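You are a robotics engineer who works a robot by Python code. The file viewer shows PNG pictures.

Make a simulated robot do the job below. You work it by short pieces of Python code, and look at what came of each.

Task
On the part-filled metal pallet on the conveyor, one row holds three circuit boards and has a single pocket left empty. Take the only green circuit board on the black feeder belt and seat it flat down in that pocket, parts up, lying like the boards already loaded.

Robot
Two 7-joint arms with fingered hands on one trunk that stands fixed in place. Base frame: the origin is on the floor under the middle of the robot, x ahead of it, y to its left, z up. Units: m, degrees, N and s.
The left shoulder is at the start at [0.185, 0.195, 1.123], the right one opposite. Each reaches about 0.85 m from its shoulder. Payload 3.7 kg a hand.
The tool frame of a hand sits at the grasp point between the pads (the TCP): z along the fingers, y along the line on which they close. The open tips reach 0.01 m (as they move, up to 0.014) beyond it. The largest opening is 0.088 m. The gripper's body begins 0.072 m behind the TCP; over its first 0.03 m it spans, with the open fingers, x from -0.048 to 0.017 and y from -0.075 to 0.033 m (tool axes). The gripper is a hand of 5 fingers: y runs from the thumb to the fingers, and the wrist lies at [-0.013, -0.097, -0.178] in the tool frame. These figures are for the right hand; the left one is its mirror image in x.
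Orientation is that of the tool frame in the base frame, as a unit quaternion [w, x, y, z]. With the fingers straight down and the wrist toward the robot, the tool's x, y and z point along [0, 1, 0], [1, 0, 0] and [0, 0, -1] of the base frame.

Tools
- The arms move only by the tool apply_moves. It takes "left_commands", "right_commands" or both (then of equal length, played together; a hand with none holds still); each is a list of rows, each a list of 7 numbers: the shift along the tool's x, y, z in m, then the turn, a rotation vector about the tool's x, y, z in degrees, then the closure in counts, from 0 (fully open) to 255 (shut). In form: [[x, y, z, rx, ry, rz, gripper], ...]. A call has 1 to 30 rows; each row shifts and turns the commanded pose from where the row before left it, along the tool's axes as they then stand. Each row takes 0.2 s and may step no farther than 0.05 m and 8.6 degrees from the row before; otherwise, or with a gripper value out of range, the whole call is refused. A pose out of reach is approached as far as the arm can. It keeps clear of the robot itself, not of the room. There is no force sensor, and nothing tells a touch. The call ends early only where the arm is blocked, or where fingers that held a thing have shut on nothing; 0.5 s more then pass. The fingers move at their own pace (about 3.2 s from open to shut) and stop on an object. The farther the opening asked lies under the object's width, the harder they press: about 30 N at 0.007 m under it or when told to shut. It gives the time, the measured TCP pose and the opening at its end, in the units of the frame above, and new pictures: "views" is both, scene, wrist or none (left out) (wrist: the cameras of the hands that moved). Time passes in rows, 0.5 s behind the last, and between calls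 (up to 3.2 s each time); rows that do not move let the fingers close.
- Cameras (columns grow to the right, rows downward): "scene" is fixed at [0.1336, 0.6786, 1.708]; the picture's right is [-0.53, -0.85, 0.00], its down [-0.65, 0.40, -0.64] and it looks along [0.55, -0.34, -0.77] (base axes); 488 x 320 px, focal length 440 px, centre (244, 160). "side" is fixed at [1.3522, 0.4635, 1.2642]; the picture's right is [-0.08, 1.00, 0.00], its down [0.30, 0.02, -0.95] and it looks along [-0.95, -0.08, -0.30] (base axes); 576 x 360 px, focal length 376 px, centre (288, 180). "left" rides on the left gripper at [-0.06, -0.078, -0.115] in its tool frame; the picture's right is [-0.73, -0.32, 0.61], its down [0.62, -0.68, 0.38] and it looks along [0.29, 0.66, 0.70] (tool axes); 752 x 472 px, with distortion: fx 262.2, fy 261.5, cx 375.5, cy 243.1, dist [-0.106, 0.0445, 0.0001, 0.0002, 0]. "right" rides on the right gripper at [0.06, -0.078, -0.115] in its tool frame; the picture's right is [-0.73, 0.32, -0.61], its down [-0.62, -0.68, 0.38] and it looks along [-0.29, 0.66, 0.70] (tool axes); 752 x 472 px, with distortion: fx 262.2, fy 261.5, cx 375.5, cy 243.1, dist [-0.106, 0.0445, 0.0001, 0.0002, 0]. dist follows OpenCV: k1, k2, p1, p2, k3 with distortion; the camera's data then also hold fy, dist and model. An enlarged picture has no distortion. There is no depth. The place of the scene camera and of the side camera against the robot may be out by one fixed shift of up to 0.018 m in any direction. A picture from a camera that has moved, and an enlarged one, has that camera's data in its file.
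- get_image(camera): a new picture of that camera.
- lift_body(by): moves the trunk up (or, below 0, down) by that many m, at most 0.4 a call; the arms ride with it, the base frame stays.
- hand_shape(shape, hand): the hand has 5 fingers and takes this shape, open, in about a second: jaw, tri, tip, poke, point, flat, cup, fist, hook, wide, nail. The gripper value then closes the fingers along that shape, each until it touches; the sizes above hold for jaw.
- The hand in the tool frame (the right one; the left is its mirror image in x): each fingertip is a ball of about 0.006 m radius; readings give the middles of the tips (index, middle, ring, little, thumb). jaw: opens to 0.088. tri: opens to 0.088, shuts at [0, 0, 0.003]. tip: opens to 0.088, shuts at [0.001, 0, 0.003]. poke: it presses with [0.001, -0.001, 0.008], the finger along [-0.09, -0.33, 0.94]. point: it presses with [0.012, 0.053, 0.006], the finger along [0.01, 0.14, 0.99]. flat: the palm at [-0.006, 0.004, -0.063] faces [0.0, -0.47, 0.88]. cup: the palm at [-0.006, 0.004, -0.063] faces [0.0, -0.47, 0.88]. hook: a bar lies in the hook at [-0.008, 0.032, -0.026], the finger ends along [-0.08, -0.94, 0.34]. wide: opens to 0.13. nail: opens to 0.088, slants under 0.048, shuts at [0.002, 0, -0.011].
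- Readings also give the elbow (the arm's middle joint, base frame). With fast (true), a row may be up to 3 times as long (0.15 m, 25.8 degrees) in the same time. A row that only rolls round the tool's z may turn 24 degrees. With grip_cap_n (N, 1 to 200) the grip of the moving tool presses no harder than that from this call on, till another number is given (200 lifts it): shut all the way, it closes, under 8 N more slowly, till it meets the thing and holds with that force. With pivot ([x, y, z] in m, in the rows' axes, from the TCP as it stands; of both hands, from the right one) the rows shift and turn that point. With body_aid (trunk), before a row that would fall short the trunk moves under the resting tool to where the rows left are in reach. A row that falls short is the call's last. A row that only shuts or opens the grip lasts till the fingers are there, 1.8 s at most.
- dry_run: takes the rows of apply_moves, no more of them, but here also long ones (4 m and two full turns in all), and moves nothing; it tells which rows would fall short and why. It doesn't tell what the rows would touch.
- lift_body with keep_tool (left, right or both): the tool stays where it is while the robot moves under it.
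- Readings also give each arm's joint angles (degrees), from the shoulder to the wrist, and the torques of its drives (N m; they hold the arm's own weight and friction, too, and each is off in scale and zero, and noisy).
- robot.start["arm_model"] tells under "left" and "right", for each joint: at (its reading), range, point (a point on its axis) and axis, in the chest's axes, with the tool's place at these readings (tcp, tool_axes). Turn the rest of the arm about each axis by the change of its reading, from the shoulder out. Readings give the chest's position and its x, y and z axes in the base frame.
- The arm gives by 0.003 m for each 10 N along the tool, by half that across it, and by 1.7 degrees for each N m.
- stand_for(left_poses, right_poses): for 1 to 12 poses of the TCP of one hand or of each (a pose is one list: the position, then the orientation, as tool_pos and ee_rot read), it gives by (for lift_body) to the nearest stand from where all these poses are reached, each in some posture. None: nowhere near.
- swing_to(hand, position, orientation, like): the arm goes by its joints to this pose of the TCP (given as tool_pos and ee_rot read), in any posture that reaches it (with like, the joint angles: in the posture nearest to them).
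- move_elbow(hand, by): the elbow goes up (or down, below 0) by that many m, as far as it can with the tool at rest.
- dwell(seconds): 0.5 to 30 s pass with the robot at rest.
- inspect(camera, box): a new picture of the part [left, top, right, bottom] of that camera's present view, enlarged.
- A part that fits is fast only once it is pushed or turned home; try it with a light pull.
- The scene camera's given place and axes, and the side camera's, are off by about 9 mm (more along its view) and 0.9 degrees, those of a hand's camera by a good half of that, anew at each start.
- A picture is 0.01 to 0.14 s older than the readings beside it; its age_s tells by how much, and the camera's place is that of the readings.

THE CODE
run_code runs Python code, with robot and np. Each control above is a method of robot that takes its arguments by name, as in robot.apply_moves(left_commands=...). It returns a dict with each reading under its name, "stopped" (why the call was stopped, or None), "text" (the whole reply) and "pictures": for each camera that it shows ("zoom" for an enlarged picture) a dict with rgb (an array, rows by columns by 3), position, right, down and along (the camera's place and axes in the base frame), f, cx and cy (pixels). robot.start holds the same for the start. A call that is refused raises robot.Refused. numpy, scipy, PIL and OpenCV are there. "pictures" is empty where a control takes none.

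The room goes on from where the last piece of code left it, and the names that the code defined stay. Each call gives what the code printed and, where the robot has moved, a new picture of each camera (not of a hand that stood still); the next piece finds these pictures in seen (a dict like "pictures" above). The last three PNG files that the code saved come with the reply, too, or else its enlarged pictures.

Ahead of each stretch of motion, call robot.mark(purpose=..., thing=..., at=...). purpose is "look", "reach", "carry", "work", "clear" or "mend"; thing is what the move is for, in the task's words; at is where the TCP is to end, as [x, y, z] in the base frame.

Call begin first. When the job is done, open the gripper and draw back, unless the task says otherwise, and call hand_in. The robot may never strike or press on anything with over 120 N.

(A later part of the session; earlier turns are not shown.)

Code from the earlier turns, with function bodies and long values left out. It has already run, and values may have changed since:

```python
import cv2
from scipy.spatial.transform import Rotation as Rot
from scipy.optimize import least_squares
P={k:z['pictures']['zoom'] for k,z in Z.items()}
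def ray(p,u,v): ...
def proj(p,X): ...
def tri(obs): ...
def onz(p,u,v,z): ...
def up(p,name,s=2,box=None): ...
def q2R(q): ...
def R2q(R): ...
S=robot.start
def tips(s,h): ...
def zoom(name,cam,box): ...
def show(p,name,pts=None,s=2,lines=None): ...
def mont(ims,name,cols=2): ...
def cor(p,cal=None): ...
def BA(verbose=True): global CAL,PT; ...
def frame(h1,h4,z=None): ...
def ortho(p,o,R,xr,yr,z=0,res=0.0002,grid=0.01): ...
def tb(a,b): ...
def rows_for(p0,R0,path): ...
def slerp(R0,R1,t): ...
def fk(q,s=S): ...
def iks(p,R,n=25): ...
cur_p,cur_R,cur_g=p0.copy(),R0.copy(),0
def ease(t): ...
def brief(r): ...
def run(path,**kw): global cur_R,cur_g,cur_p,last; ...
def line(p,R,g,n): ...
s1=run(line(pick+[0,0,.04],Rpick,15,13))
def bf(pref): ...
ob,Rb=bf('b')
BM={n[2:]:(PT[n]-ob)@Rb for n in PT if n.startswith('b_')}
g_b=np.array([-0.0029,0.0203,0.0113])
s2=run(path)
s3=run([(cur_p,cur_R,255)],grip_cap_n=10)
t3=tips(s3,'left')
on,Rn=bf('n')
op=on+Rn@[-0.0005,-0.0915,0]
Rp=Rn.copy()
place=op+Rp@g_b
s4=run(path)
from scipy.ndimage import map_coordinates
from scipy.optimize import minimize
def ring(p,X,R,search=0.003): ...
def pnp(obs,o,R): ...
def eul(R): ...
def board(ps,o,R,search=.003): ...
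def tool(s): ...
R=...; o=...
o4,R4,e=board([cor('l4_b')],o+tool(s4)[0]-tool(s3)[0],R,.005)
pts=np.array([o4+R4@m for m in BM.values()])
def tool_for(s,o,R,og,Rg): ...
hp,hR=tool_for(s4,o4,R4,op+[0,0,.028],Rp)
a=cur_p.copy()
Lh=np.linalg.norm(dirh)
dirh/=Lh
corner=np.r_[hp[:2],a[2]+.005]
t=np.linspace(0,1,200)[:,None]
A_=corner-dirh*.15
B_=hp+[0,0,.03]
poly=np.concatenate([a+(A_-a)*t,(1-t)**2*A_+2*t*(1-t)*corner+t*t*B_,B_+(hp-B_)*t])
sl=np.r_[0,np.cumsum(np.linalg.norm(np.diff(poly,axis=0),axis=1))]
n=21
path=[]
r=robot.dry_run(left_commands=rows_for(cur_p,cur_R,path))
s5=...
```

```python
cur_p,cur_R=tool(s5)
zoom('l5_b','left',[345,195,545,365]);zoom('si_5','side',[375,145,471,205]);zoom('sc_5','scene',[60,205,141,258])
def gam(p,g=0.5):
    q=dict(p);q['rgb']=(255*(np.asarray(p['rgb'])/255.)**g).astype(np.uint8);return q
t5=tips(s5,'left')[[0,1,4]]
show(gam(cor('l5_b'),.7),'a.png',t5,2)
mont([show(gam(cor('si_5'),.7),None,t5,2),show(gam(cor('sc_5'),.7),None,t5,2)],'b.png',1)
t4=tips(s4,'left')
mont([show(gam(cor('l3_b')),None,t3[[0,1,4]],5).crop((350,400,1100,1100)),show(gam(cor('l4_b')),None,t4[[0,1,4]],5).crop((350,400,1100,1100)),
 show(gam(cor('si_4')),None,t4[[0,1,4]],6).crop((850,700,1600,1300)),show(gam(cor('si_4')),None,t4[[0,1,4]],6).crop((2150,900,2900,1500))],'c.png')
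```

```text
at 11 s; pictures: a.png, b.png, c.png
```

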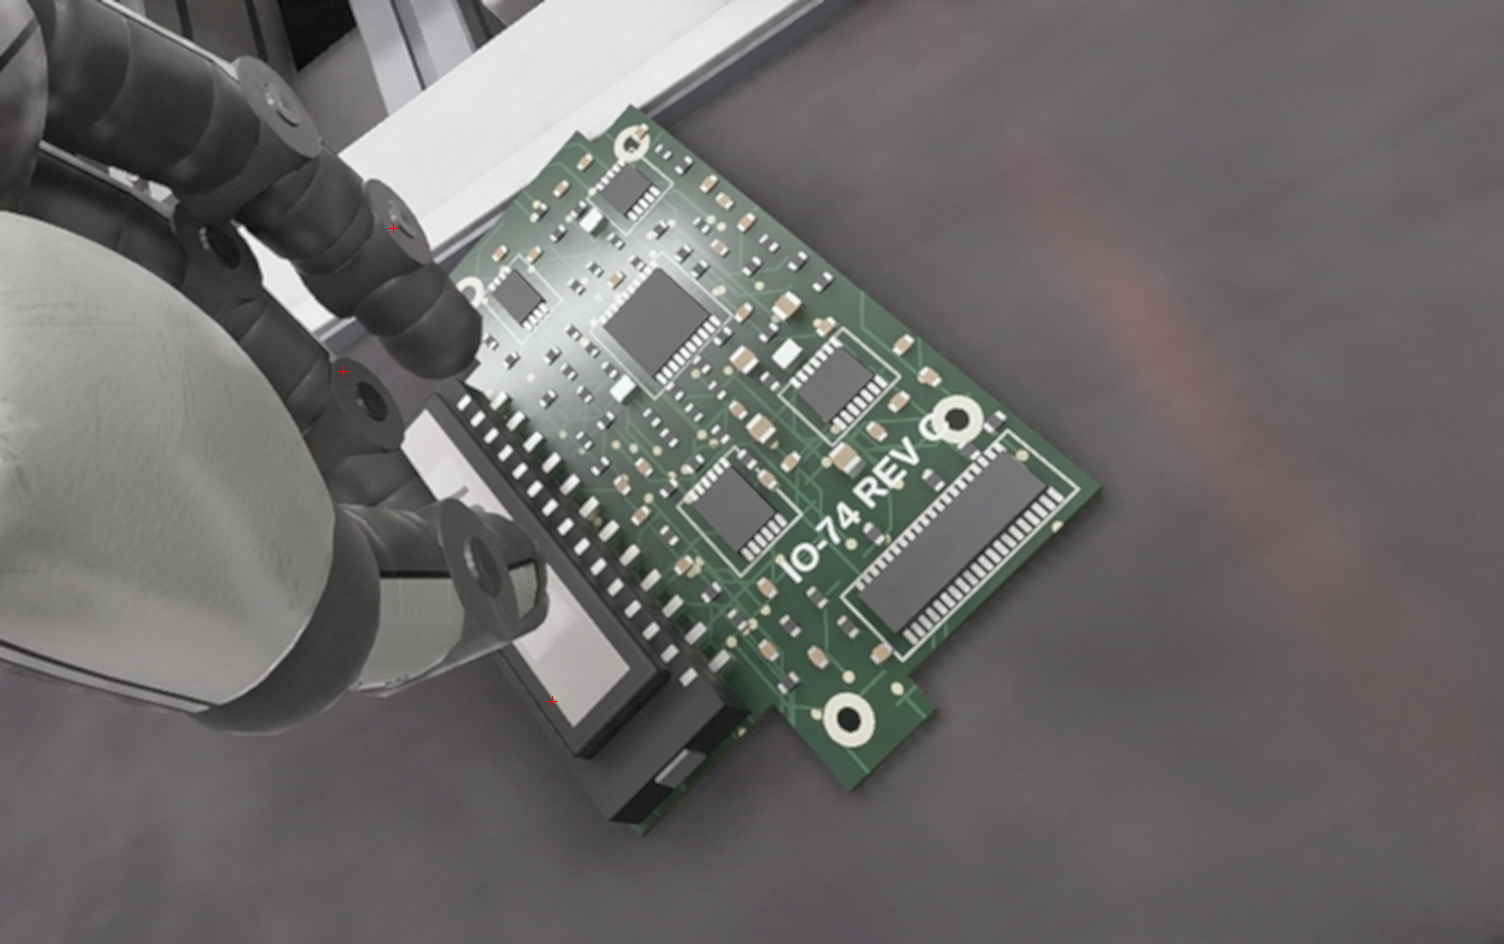

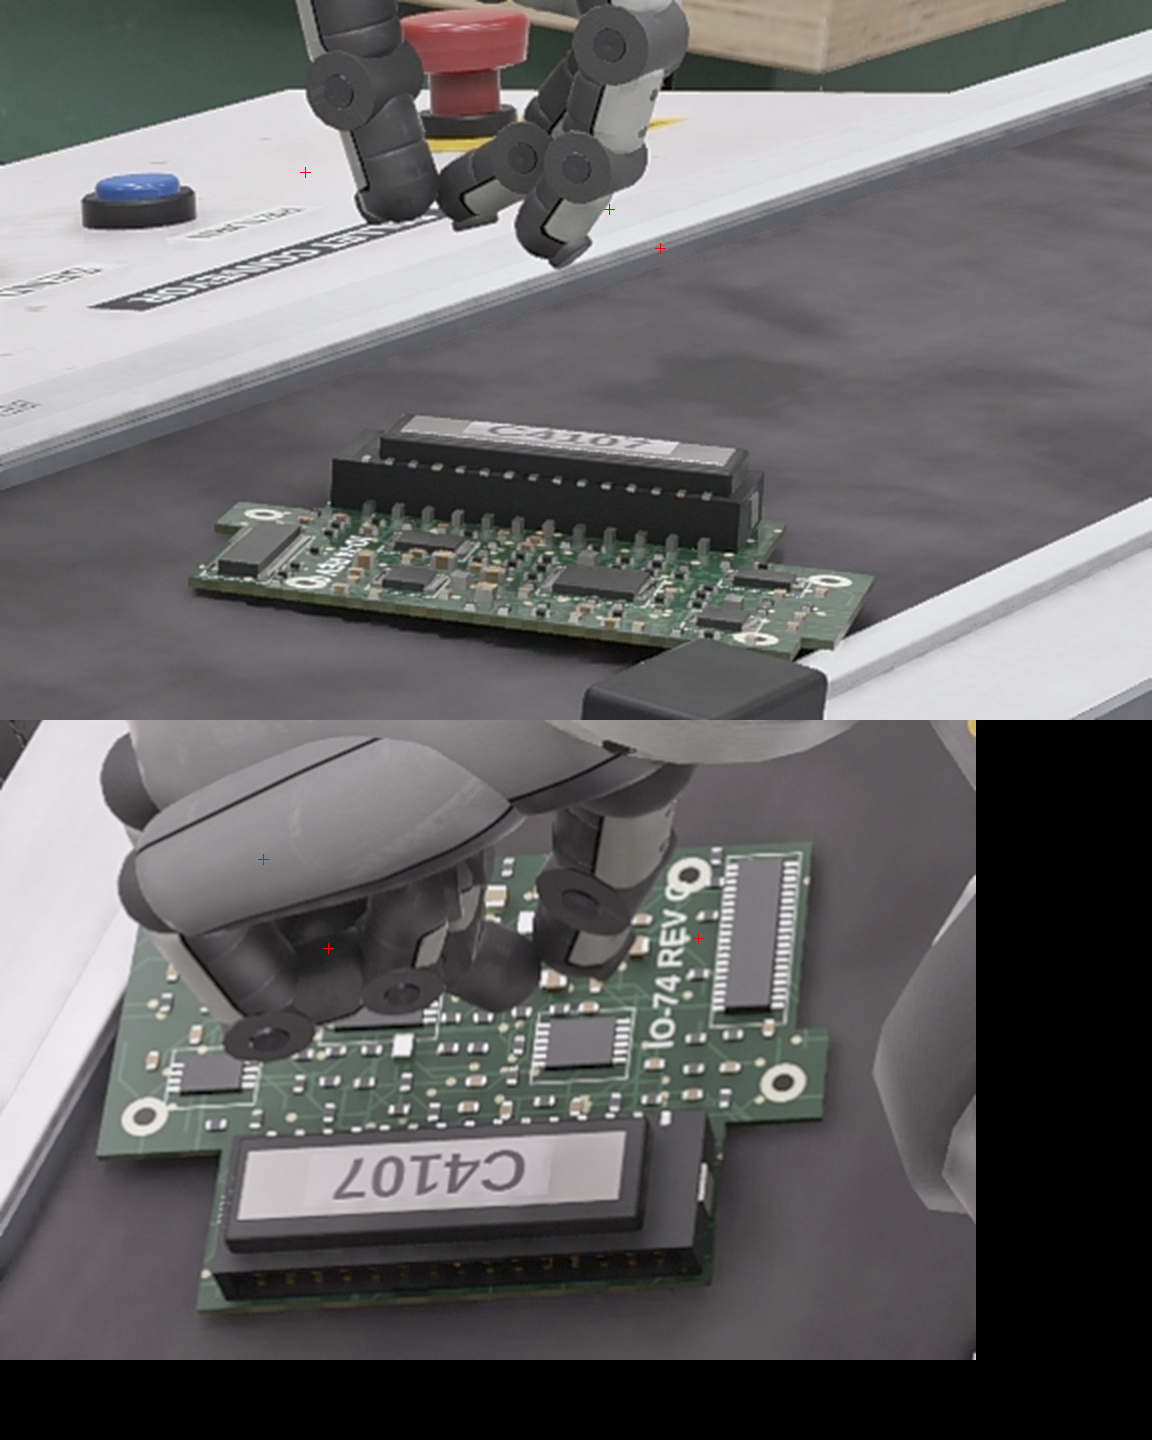

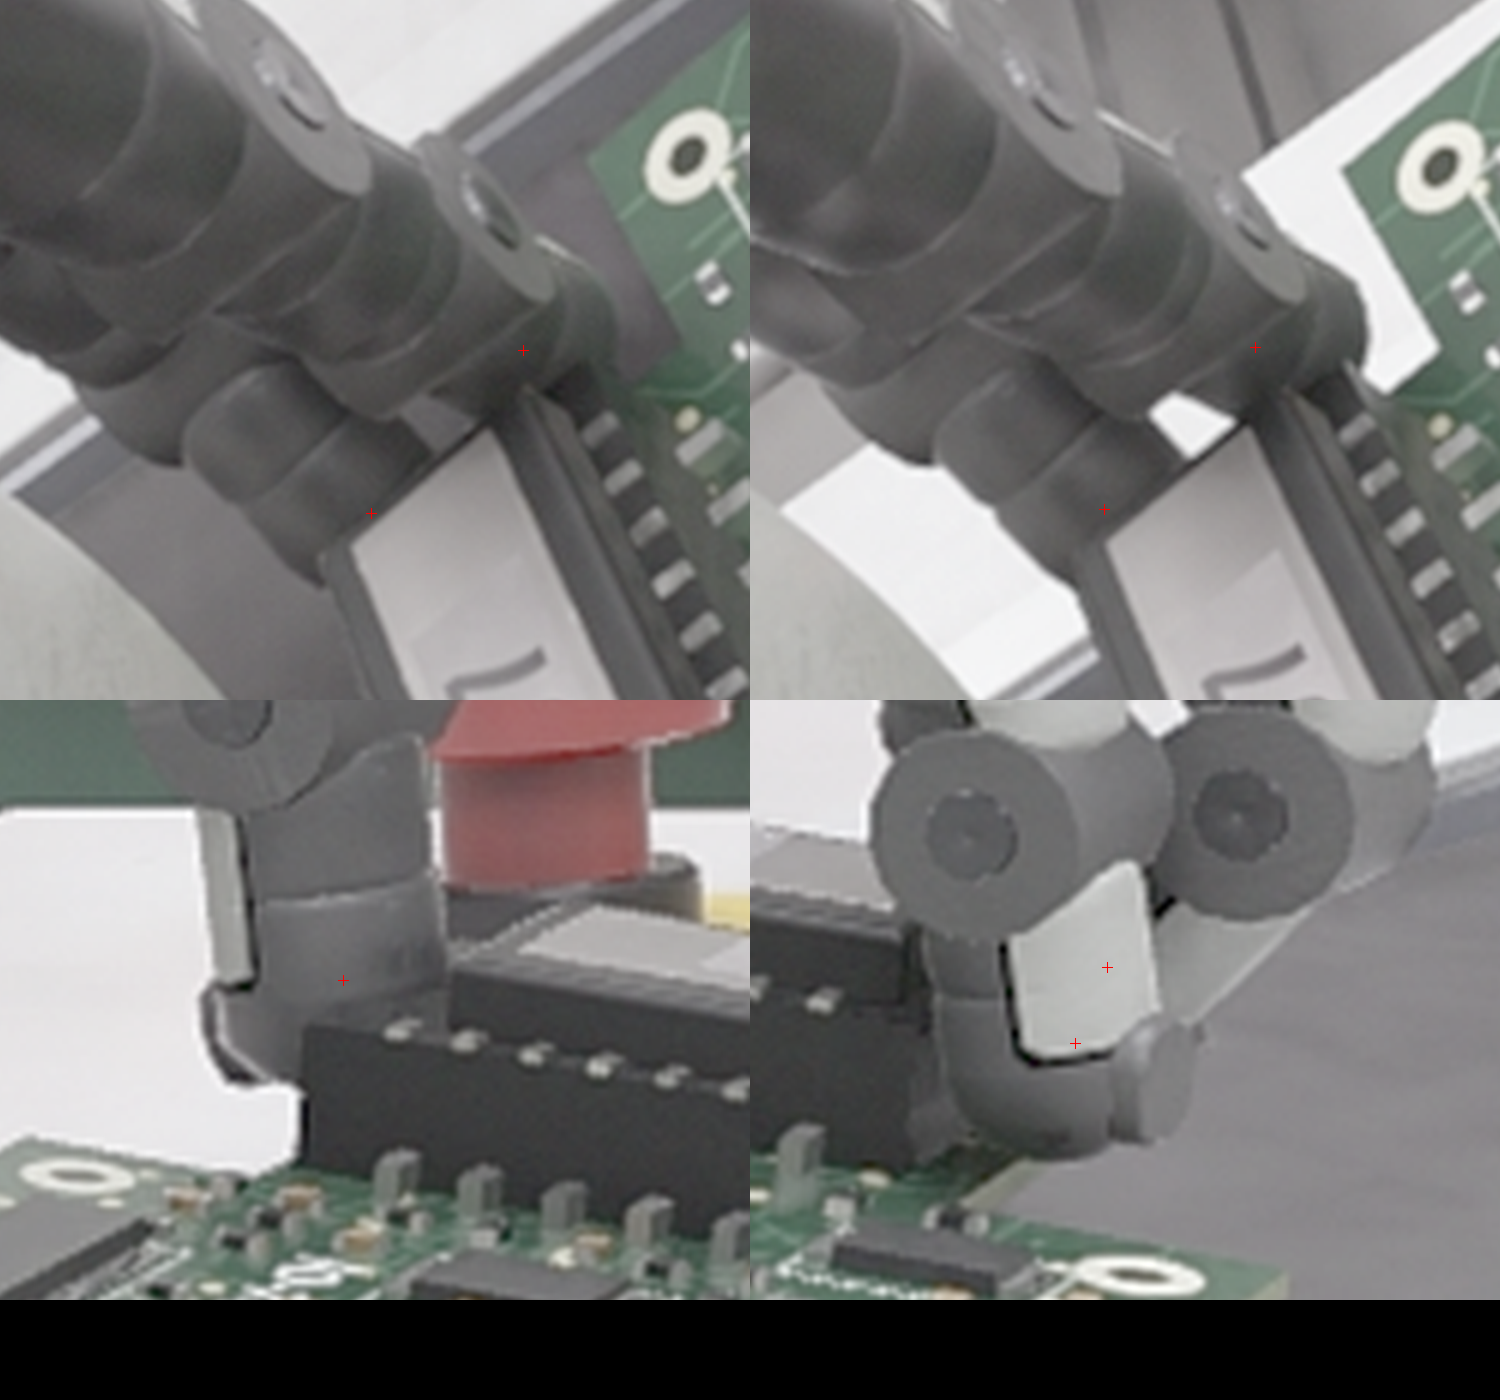

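```python
def camR(p):return np.stack([p['right'],p['down'],p['along']],1)
for k,s in[('S_left',S),('l_f',S),('l1',s1),('l1_b',s1),('l2_b',s2),('l3_b',s3),('l4_b',s4),('l5_b',s5)]:
    tp,tR=tool(s);print(k,(P[k]['position']-tp)@tR,eul(tR.T@camR(P[k])))
gi=robot.get_image(camera='left');print(gi.keys(),gi['text'])
o3,R3=o,R
c3,c4=cor('l3_b'),cor('l4_b')
D=camR(c3)@camR(c4).T
o4i=c3['position']+D@(o4-c4['position']);R4i=D@R4
print('rot',eul(R3.T@R4i))
for m in[(-.037,.02,.007),(.03,.027,.007),(.03,.013,.007)]:print(((o4i+R4i@m-o3)@R3-m)*1000)
obs=[(cor('l5_b'),BM[n],np.array(uv)/2) for n,uv in[('h2',(632,144)),('h3',(958,419)),('h4',(849,720)),('l2',(630,668)),('l3',(574,727))]]
obs+=[(cor('si_5'),BM[n],np.array(uv)/2) for n,uv in[('h1',(829,582)),('h2',(755,639)),('h3',(307,582)),('h4',(264,514))]]
obs+=[(cor('sc_5'),BM[n],(np.array(uv)-[0,720])/2) for n,uv in[('h1',(145,1116)),('h3',(689,876)),('h4',(783,1083)),('l2',(628,1131)),('l3',(620,1200)),('l4',(236,1221)),('l1',(251,1151))]]
o5,R5,e=pnp(obs,ob,Rb);print(o5,eul(R5),e)
for a in(obs[:5],obs[5:]):
    x=pnp(a,ob,Rb);print(x[0],eul(x[1]))
mont([ortho(cor('l5_b'),o5,R5,(-.09,.09),(-.07,.07),res=.00025),ortho(cor(dict(gi['pictures']['left'],cam='left')),o5,R5,(-.14,.12),(-.1,.1),res=.00036)],'a.png')
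```

```text
S_left [-0.0598 -0.078  -0.1133] [-156.0737  -37.3426   28.8159]
l_f [-0.0598 -0.078  -0.1133] [-156.0737  -37.3426   28.8159]
l1 [-0.0619 -0.0777 -0.1125] [-156.0261  -37.5276   28.8551]
l1_b [-0.0619 -0.0777 -0.1125] [-156.0261  -37.5276   28.8551]
l2_b [-0.0611 -0.0774 -0.1137] [-156.0621  -37.5029   28.9003]
l3_b [-0.0612 -0.0774 -0.1137] [-156.1404  -37.5247   28.9167]
l4_b [-0.0615 -0.0783 -0.1136] [-156.2273  -37.313    29.0717]
l5_b [-0.0596 -0.0793 -0.1149] [-156.1063  -37.3498   28.867 ]
dict_keys(['stopped', 'text', 'taken', 'pictures']) taken
rot [0.6332 0.1701 2.1133]
[-0.0283 -0.7123 -0.0365]
[-0.1092  0.023   0.0227]
[ 0.0439  0.0333 -0.4935]
[0.602  0.6736 1.0124] [63.1519 -2.6917 -1.1086] [ 0.92  0.88 -1.08  0.03 -0.59 -2.4   0.4  -1.66  0.9  -2.45 -0.1  -2.   -1.24 -0.77 -1.26 -0.03 -0.25 -0.95  0.07  0.76  0.82  0.74  0.51  0.94 -0.57  1.28
  0.13  0.24  1.73  0.03 -0.18  1.2 ]
[0.6015 0.6725 1.0144] [63.2664 -2.6582 -1.1369]
[0.6025 0.6736 1.0122] [63.2135 -2.6067 -1.4148]
at 11 s; pictures: a.png
```

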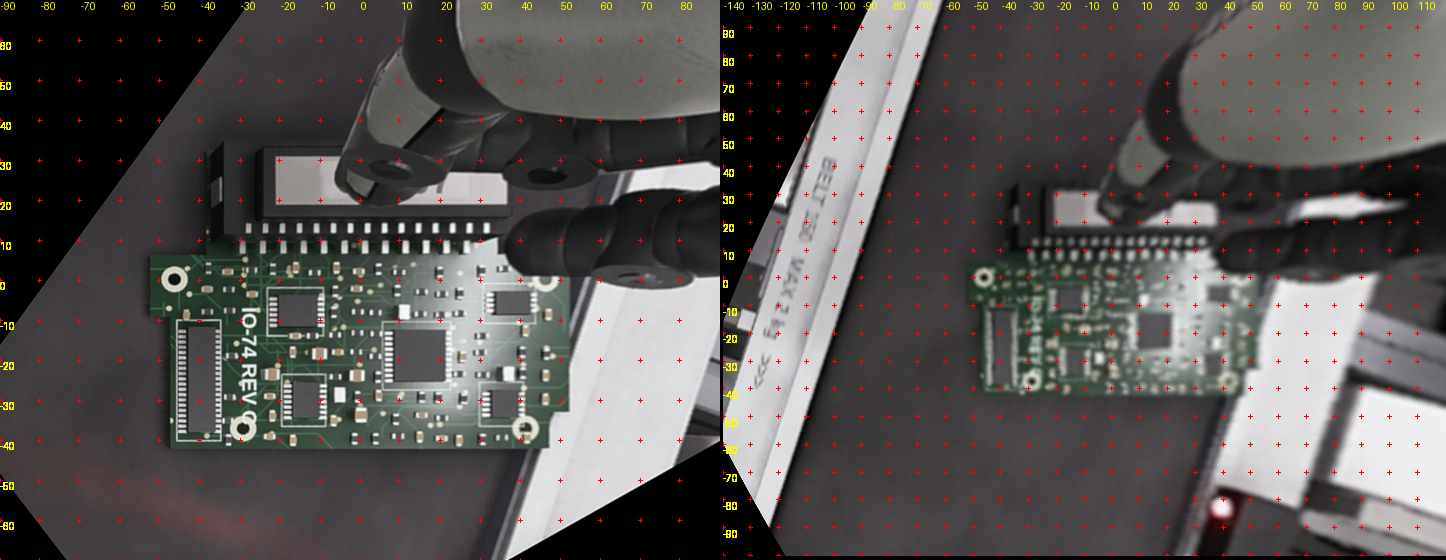

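```python
o5,R5,_=pnp(obs[5:],ob,Rb)
def G(tilt): return Rot.from_euler('y',-tilt,degrees=True).as_matrix()@np.diag([1,-1,-1.])
c_b=np.array([-0.0015,0.020,0.0078]);c_t=np.array([-0.001,0,0.003])
for tilt in(12,16,20,25):
    Rk=R5@G(tilt);pk=o5+R5@c_b-Rk@c_t;Rl=Rp@G(tilt);pl=op+Rp@c_b-Rl@c_t
    print(tilt,'wrist',pk+Rk@[.013,-.097,-.178],pl+Rl@[.013,-.097,-.178])
    r=robot.dry_run(left_commands=rows_for(cur_p,cur_R,[(pk+[0,0,.03],Rk,150),(pk,Rk,150),(pk+[0,0,.045],Rk,150),(pl+[0,0,.21],Rl,150),(pl,Rl,150)]))
    print(r['text'].split('\n')[0])
    if tilt==20:
        for nm,p,R in[('pick',pk,Rk),('place',pl,Rl)]:
            print(nm)
            for a in iks(p,R):print(*a)
```

```text
12 wrist [0.4787 0.6982 1.1957] [0.6871 0.3704 1.0363]
every row is in reach
16 wrist [0.4732 0.6871 1.193 ] [0.6783 0.3616 1.0342]
every row is in reach
20 wrist [0.4678 0.6763 1.1895] [0.6696 0.3528 1.0312]
every row is in reach
pick
[  57.   65.   25.   69. -115.   90.  117.] [0.273 0.502 1.025]
[ 44.  75.  19.  69.  81. -78. -60.] [0.234 0.52  1.061]
[ 112.   28.   73.   69.  -33. -106. -116.] [0.465 0.378 1.108]
[ 16.  86.  30.  69.  97. -66. -60.] [0.209 0.528 1.109]
[ 14.  86.  32.  69. -82.  66. 120.] [0.208 0.528 1.11 ]
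[  2.  87.  42.  69. 100. -65. -60.] [0.207 0.529 1.116]
[ -6.  87.  49.  69. -80.  64. 120.] [0.206 0.529 1.119]
[127.  92. -87.  69. -76.  62. 120.] [0.203 0.529 1.128]
[ 54.  96. -23.  69. -67.  56. 117.] [0.199 0.527 1.157]
[124.  26.  84.  69. 130.  98.  55.] [0.469 0.369 1.158]
[124.  26.  84.  69. 129.  98.  55.] [0.469 0.369 1.162]
[145.  27. 104.  69. 101.  80.  47.] [0.438 0.374 1.248]
[ 17. 121. -29.  69.  -4.  39.  86.] [0.239 0.488 1.275]
[ 17. 121. -30.  69.  -3.  39.  85.] [0.239 0.488 1.276]
[156.  31. 114.  69.  87.  69.  46.] [0.406 0.388 1.283]
[  11.  127.  -35.   69. -164.  -40. -106.] [0.263 0.471 1.295]
[166.  36. 124.  69.  70.  58.  48.] [0.366 0.409 1.306]
[ 170.   38.  127.   69. -116.  -55. -130.] [0.351 0.417 1.31 ]
[   1.  135.  -43.   69. -138.  -45. -121.] [0.304 0.444 1.311]
[  -1.  136.  -45.   69. -134.  -47. -123.] [0.312 0.44  1.312]
place
[ 64.  21.   3.  84.  35. -84. -53.] [0.396 0.316 0.893]
[ 65.  34. -13.  84.  47. -75. -43.] [0.382 0.374 0.921]
[  66.   36.  -17.   84. -130.   73.  139.] [0.38  0.385 0.929]
[  67.   37.  -18.   84. -129.   72.  140.] [0.379 0.389 0.932]
[ 93. -20.  69.  84. 155.  89.  73.] [0.483 0.108 0.999]
[ 82.  53. -53.  84.  67. -54. -28.] [0.376 0.446 1.013]
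[ 83.  53. -54.  84.  68. -53. -28.] [0.376 0.448 1.016]
[ 85.  54. -57.  84.  68. -52. -27.] [0.377 0.45  1.022]
[106.  58. -89.  84.  79. -40. -22.] [0.385 0.46  1.084]
[ 116.   57. -104.   84.  -96.   34.  159.] [0.391 0.459 1.11 ]
[ 132.  -13.  129.   84.  -62.  -60. -137.] [0.509 0.14  1.187]
[-41. 132.  37.  84. -74.  16. 156.] [0.415 0.429 1.189]
[ 141.   46. -147.   84.  -68.   13.  152.] [0.419 0.422 1.198]
[-37. 137.  28.  84. 123. -10. -35.] [0.425 0.412 1.21 ]
[138.  -7. 142.  84. 110.  50.  38.] [0.504 0.175 1.221]
25 wrist [0.4612 0.663  1.1839] [0.659  0.3422 1.0263]
every row is in reach
at 11 s; pictures: scene, left, side
```

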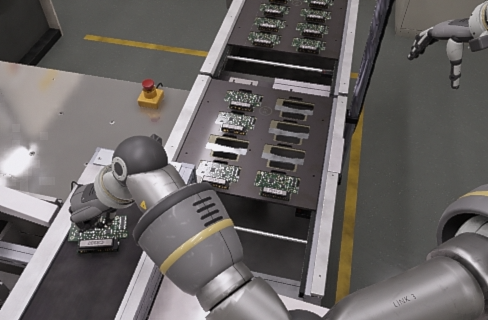

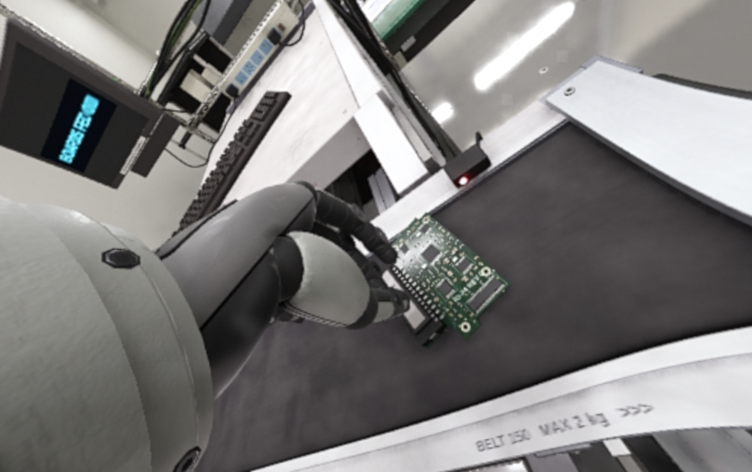

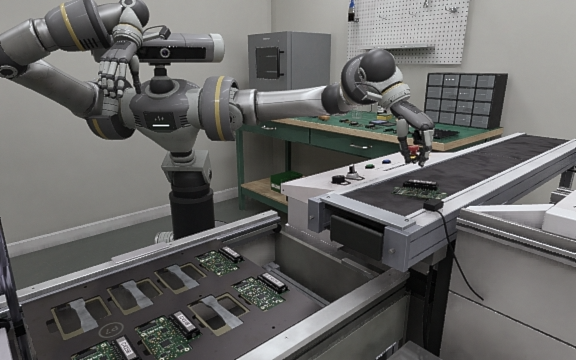

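```python
TILT=22
Rk=R5@G(TILT);pk=o5+R5@c_b-Rk@c_t
robot.mark(purpose='mend',thing='green circuit board, grip anew after it slipped back onto the feeder belt',at=[float(a) for a in pk])
r=robot.hand_shape(shape='tip',hand='left');brief(r)
print(np.array(r['left_tool_pos'])-cur_p)
cur_p=(cur_p+tool(r)[0])/2;cur_R=slerp(cur_R,tool(r)[1],.5);cur_g=0
s6=run(line(pk+[0,0,.022],Rk,150,16))
```

```text
stopped None
clock 11.9
left_tool_pos [0.585, 0.6551, 1.0717]
left_ee_rot [0.0, 0.322, 0.947, 0.003]
left_width 0.0751
left_shape tip
left_fingertips [[-0.0012, 0.0491, 0.0013], [0.0075, -0.0049, -0.0374], [0.0199, -0.0052, -0.0463], [0.0304, -0.0067, -0.0525], [0.0001, -0.0473, 0.0027]]
left_joint angles [0.8, 94.9, 43.4, 80.9, 65.3, -80.8, 44.6]
left_joint torques [9.2, 16.55, 7.55, 0.34, -0.42, 0.45, -0.1]
left_elbow [0.2254, 0.5222, 1.1575]
chest position [0.1678, 0.0, 1.1324]
[-0.0001  0.0002 -0.0001]
stopped None
clock 15.7
left_tool_pos [0.5827, 0.6823, 1.0449]
left_ee_rot [-0.1, 0.831, 0.514, 0.189]
left_width 0.0339
left_shape tip
left_fingertips [[0.0005, 0.0196, 0.0032], [0.0069, -0.0027, -0.0388], [0.0212, -0.0065, -0.0474], [0.0311, -0.0065, -0.0518], [-0.0008, -0.0243, 0.0032]]
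left_joint angles [7.1, 86.8, 41.3, 70.1, 96.2, -66.8, -58.9]
left_joint torques [8.53, 18.3, 7.53, 1.61, 0.09, 0.59, -0.1]
left_elbow [0.2055, 0.5292, 1.1162]
left joints allow a turn about the tool's z of [60.0, -230.0]
chest position [0.1678, 0.0, 1.1324]
err [-0.0007  0.0015  0.0003] [-0.188   0.0298 -0.0594]
at 16 s; pictures: scene, left, side
```

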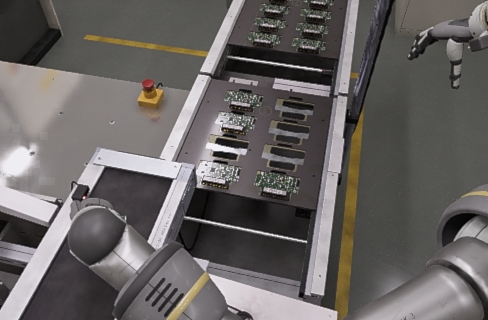

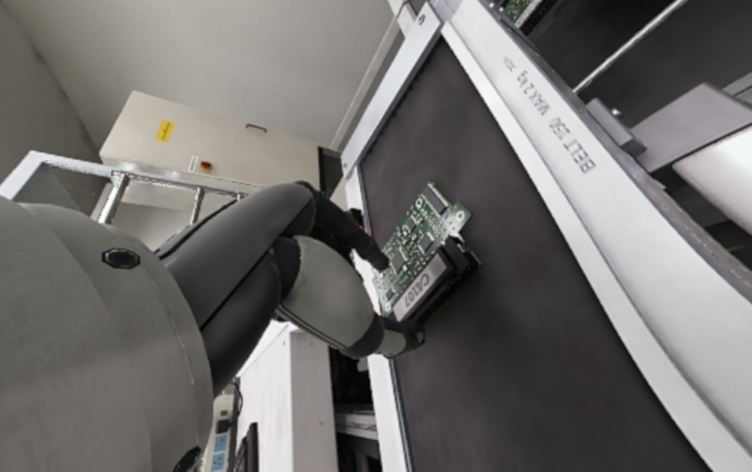

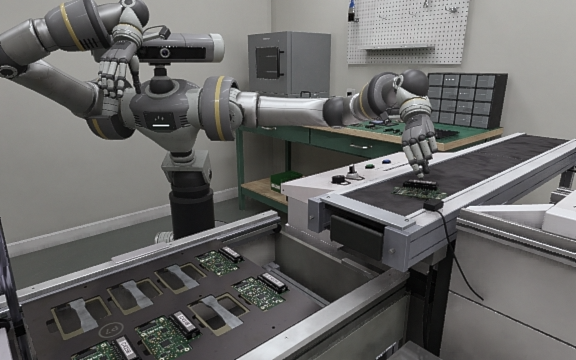

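```python
zoom('l6_b','left',[340,175,500,365]);zoom('si_6','side',[375,145,471,205])
def board2(ps,o,R,search=.003,which='1234',thr=120):
    obs=[]
    for p in ps:
        for i in which:
            uv,s=ring(p,o+R@BM['h'+i],R,search);print(i,uv,round(s))
            if s>thr:obs.append((p,BM['h'+i],uv))
    return obs
ol=board2([cor('l6_b')],o5,R5,.004);osd=board2([cor('si_6')],o5,R5)
t6=tips(s6,'left');print((t6-o5)@R5)
pts=np.array([o5+R5@m for m in BM.values()]+list(t6[[0,4]]))
show(gam(cor('l6_b'),.6),'a.png',pts,2);show(gam(cor('si_6'),.7),'b.png',pts,2.5)
tp,tR=tool(s6);print((P['l6_b']['position']-tp)@tR,eul(tR.T@camR(P['l6_b'])))
```

```text
1 [294.8195 323.1644] 131
2 [265.3247 228.528 ] 48
3 [369.2554  71.2506] 268
4 [469.6979 102.4481] 161
1 [415.0011 290.3855] 179
2 [377.6804 319.3589] 151
3 [152.7355 291.4617] 172
4 [131.8868 257.1588] 164
[[ 0.002   0.0012  0.0305]
 [-0.0078  0.0236  0.0718]
 [ 0.0022  0.0275  0.0851]
 [ 0.0097  0.0275  0.0929]
 [ 0.0008  0.0451  0.0299]]
[-0.0606 -0.0759 -0.1136] [-155.9805  -37.354    28.7088]
at 16 s; pictures: a.png, b.png
```

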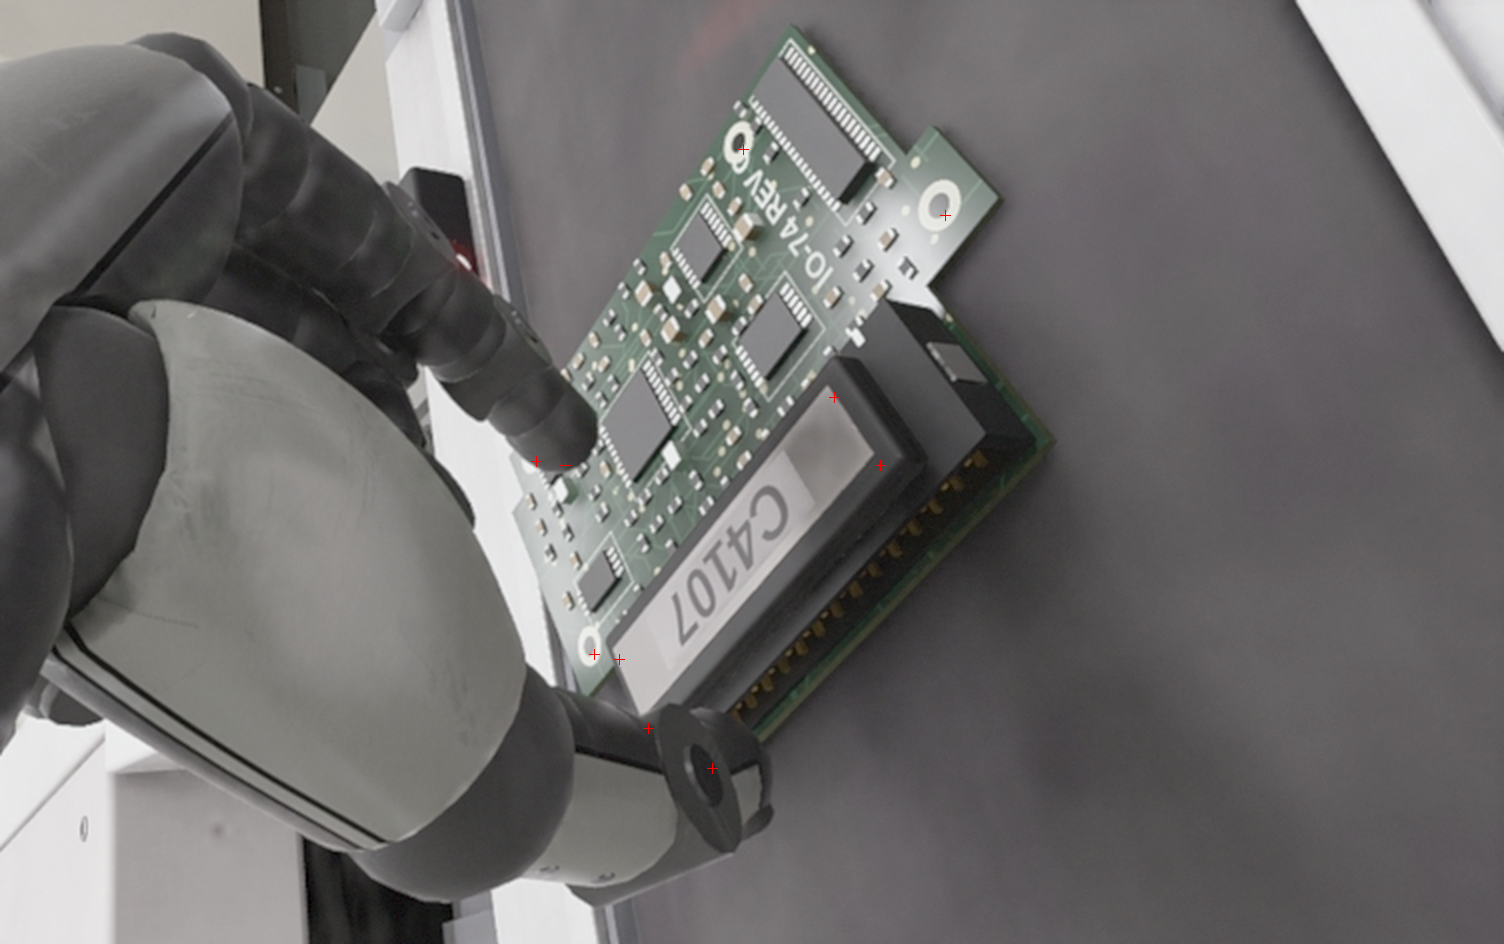

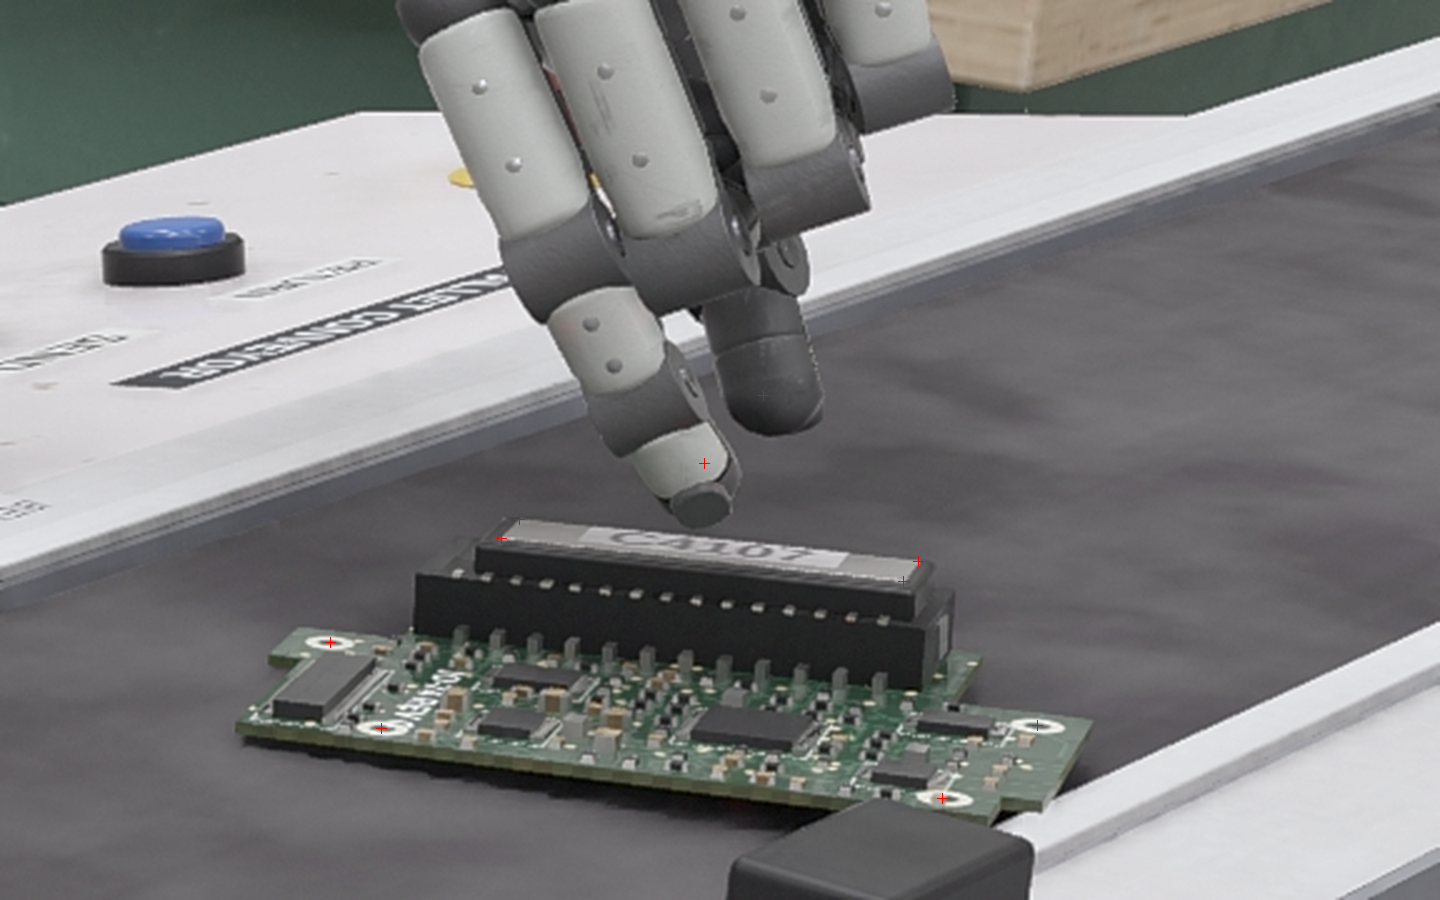

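```python
def inframe(p,o,R):
    q=dict(p);q['position']=(p['position']-o)@R
    for a in('right','down','along'):q[a]=p[a]@R
    return q
ol2=ol+[(cor('l6_b'),BM[n],np.array(uv)/2) for n,uv in[('l1',(612,651)),('l2',(828,385)),('l3',(874,453))]]
oa,Ra,e=pnp(ol2,o5,R5);print(oa,eul(Ra),e)
L6=inframe(cor('l6_b'),oa,Ra);S6=inframe(cor('si_6'),o5,R5)
print('index',tri([(L6,555/2,428/2),(S6,700/2.5,475/2.5)]))
print('thumb',tri([(L6,712/2,767/2),(S6,771/2.5,389/2.5)]))
ks=[('l_f',S),('l1_b',s1),('l2_b',s2),('l4_b',s4),('l5_b',s5),('l6_b',s6)]
ct=np.mean([(cor(k)['position']-tool(s)[0])@tool(s)[1] for k,s in ks],0)
cR=Rot.from_matrix([tool(s)[1].T@camR(cor(k)) for k,s in ks]).mean().as_matrix()
def tool_from_cam(p):
    R=camR(p)@cR.T;return p['position']-R@ct,R
tp,tR=tool_from_cam(L6);print(tp,tp+np.array(s6['left_fingertips'])[[0,4]]@tR.T)
```

```text
[0.6033 0.6726 1.013 ] [63.3335 -2.7909 -1.2425] [-0.47  0.41  0.18 -0.24 -0.08 -0.02  0.59 -0.34 -0.1   0.17 -0.12  0.03]
index (array([ 0.002 , -0.0033,  0.0297]), [0.0005, 0.0005])
thumb (array([0.001 , 0.0468, 0.0301]), [0.0005, 0.0005])
[0.0012 0.0204 0.0322] [[0.0028 0.0008 0.0295]
 [0.0017 0.0447 0.0289]]
at 16 s; pictures: none, as the robot has not moved
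```

```python
d=np.array([-.0033,-.0024,-.0222])
path=[(cur_p+R5@np.r_[d[:2]*a,d[2]*b],cur_R,150) for a,b in[(.6,.2),(1,.55),(1,.87),(1,1)]]
s7=run(path)
zoom('l7_b','left',[335,145,495,375]);zoom('si_7','side',[375,150,471,210])
t7=tips(s7,'left');print((t7-o5)@R5)
pts=np.array([o5+R5@m for m in BM.values()]+list(t7[[0,4]]))
show(gam(cor('l7_b'),.6),'a.png',pts,2);show(gam(cor('si_7'),.7),'b.png',pts,2.5)
```

```text
stopped None
clock 16.9
left_tool_pos [0.5847, 0.6763, 1.0236]
left_ee_rot [-0.1, 0.83, 0.514, 0.189]
left_width 0.0364
left_shape tip
left_fingertips [[0.0005, 0.0242, 0.0031], [0.0069, -0.0027, -0.0388], [0.0212, -0.0065, -0.0474], [0.0311, -0.0065, -0.0518], [0.0007, -0.0255, 0.0022]]
left_joint angles [6.6, 84.6, 40.2, 72.3, 94.9, -64.7, -58.3]
left_joint torques [7.14, 16.96, 6.43, 1.64, -0.17, 0.21, -0.11]
left_elbow [0.2027, 0.5269, 1.1036]
left joints allow a turn about the tool's z of [70.0, -240.0]
chest position [0.1674, -0.0003, 1.1326]
err [-0.0003 -0.0011  0.0013] [-0.1765  0.0514 -0.1184]
[[-0.0035 -0.0074  0.0095]
 [-0.0133  0.0196  0.0506]
 [-0.0033  0.0235  0.0639]
 [ 0.0043  0.0235  0.0717]
 [-0.0036  0.0423  0.0102]]
at 17 s; pictures: scene, left, side, a.png, b.png
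```

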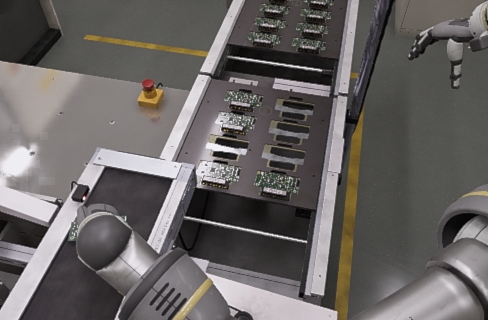

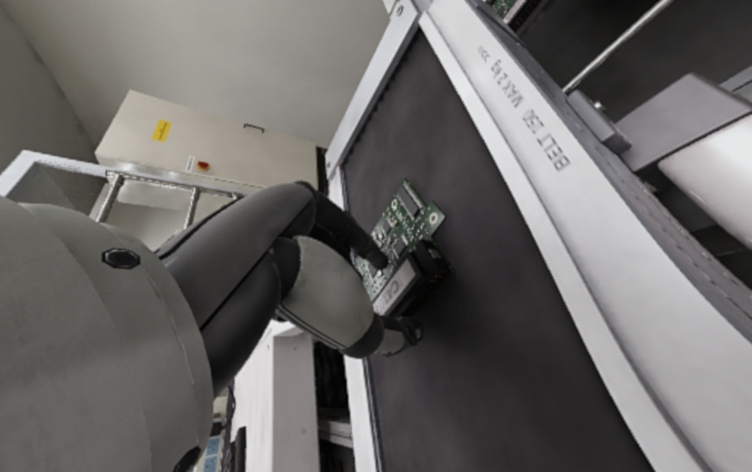

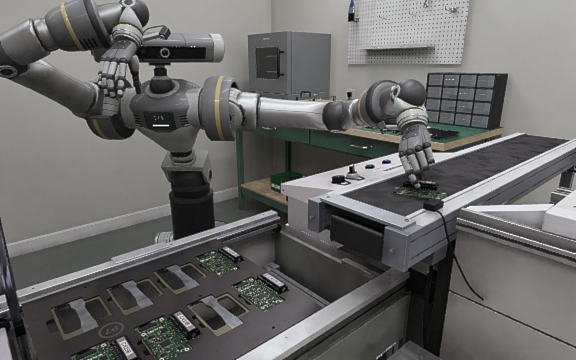

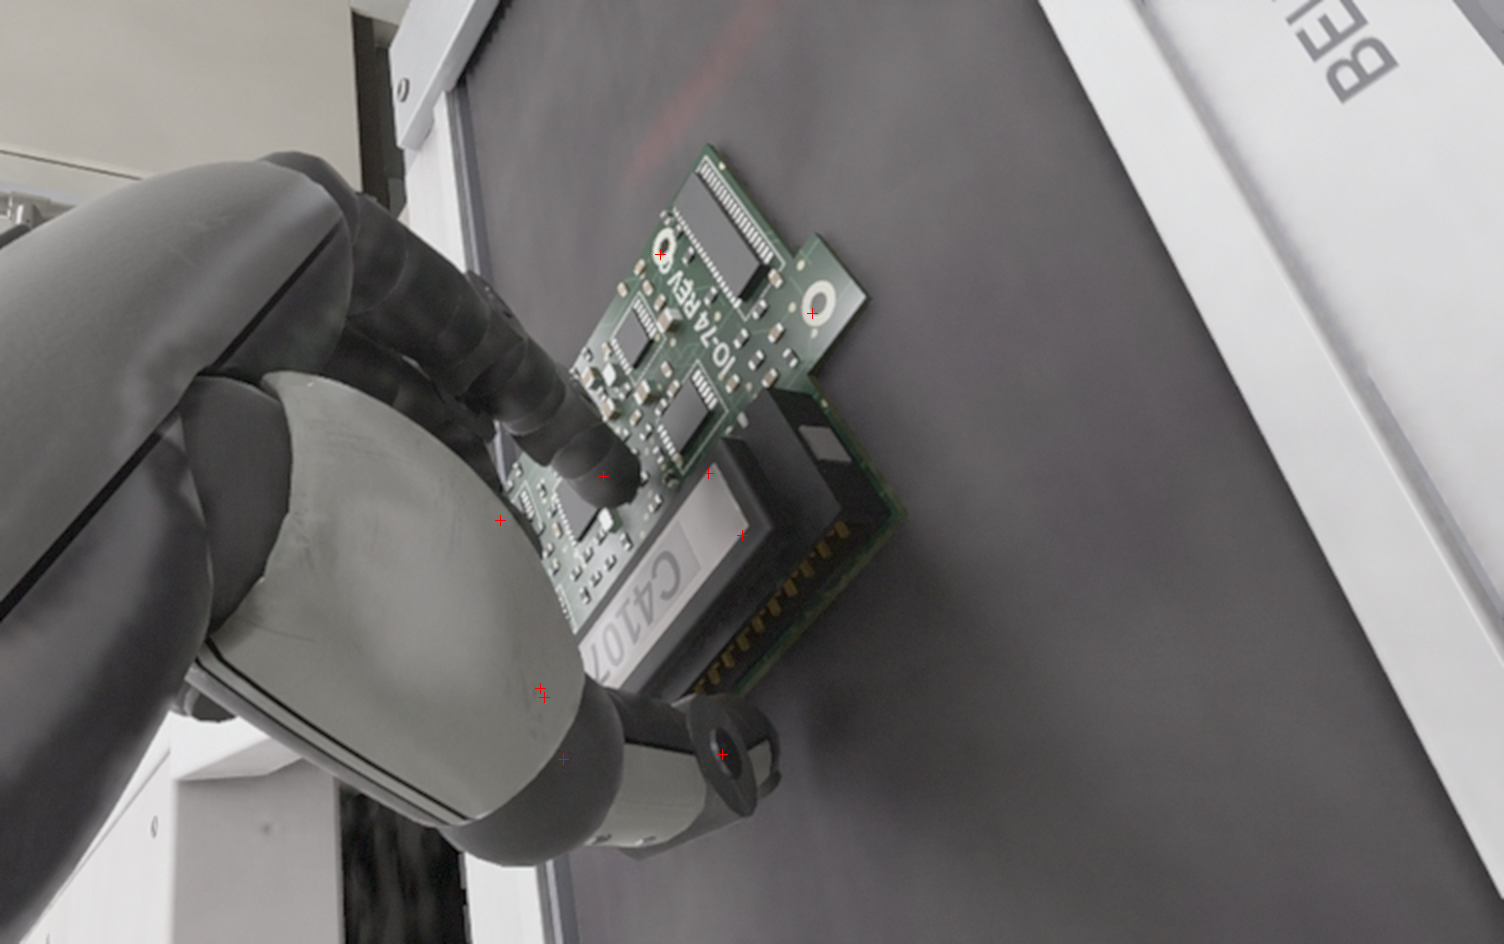

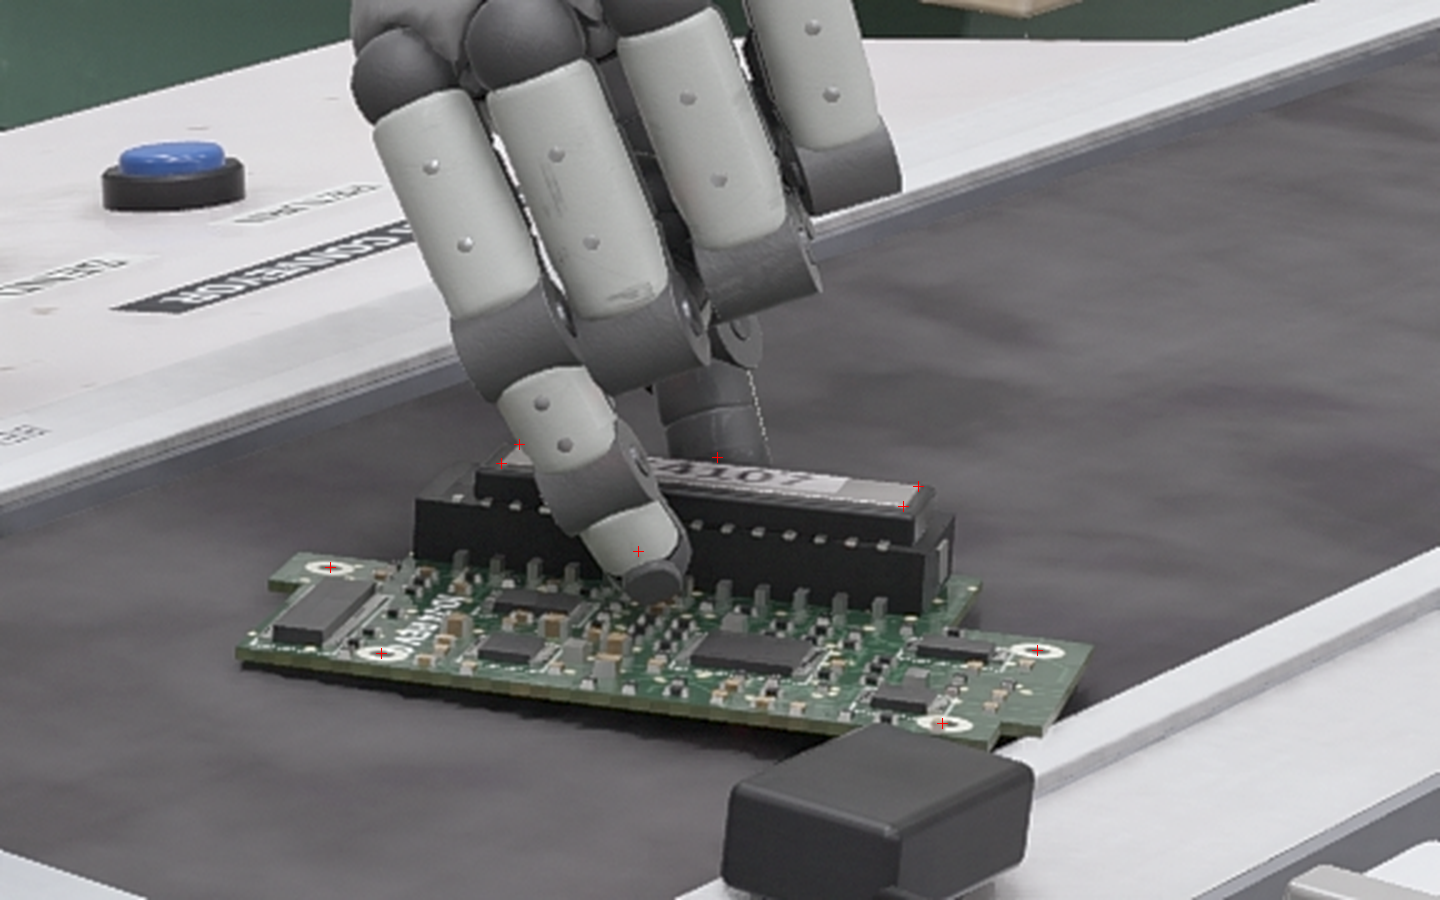

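```python
BM['c1']=np.r_[onz(L6,793/2,27/2,0)[:2],0];BM['c2']=np.r_[onz(L6,1001/2,198/2,0)[:2],0];BM['k1']=onz(L6,987/2,434/2,.009);BM['w1']=onz(L6,672/2,453/2,.002)
print({k:BM[k] for k in('c1','c2','k1','w1')})
ol=board2([cor('l7_b')],o5,R5,.004,'34')+[(cor('l7_b'),BM[n],np.array(uv)/2) for n,uv in[('l2',(713,463)),('l3',(749,526)),('c1',(708,146)),('c2',(867,297)),('k1',(841,508)),('w1',(607,517))]]
oa,Ra,e=pnp(ol,o5,R5);print(oa,eul(Ra),e)
L7=inframe(cor('l7_b'),oa,Ra);tp7,tR7=tool_from_cam(L7);print(tp7-tp,tp7+np.array(s7['left_fingertips'])[[0,4]]@tR7.T)
S7=inframe(cor('si_7'),o5,R5)
def ony(p,u,v,y):
    o,d=ray(p,u,v);return o+d*(y-o[1])/d[1]
for a,b in[((605,71),(557,154)),((640,160),(591,242)),((768,96),(719,180)),((479,88),(431,167)),((614,366),(565,444))]:
    print(ony(S7,b[0]/2.5,b[1]/2.5,-.0174)-ony(S6,a[0]/2.5,a[1]/2.5,-.015))
print('index',tri([(L7,604/2,471/2),(S7,649/2.5,551/2.5)]))
def asview(p,q):
    h,w=q['rgb'].shape[:2];U,V=np.meshgrid(np.arange(w)+.5,np.arange(h)+.5)
    u=(U-q['cx'])/q['f']*p['f']+p['cx']-.5;v=(V-q['cy'])/q['f']*p['f']+p['cy']-.5
    return dict(q,rgb=cv2.remap(np.asarray(p['rgb']).astype(np.uint8),u.astype(np.float32),v.astype(np.float32),cv2.INTER_CUBIC))
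mont([show(gam(x),None,None,4).crop((600,300,1350,1100)) for x in(P['l6_b'],asview(P['l7_b'],P['l6_b']))],'a.png')
```

```text
{'c1': array([-0.047 , -0.0409,  0.    ]), 'c2': array([-0.0521,  0.0065,  0.    ]), 'k1': array([-0.0371,  0.0313,  0.009 ]), 'w1': array([ 0.0093, -0.0089,  0.002 ])}
3 [332.0592 123.3813] 232
4 [409.1144 151.7387] 177
[0.6017 0.6721 1.0123] [63.3936 -2.7399 -1.2028] [ 0.23 -0.15 -0.1  -0.29  0.48  0.13 -0.6  -0.68 -0.13  0.09 -0.23  0.15  0.39  0.55 -0.05  0.19]
[-0.0046 -0.0027 -0.0205] [[-0.0018 -0.0065  0.0092]
 [-0.0018  0.0432  0.0098]]
[-0.0044 -0.0024 -0.0208]
[-0.0045 -0.0024 -0.0208]
[-0.0043 -0.0024 -0.0207]
[-0.0046 -0.0024 -0.0205]
[-0.0046 -0.0024 -0.0207]
index (array([-0.0023, -0.0076,  0.0096]), [0.0003, 0.0003])
at 17 s; pictures: a.png
```

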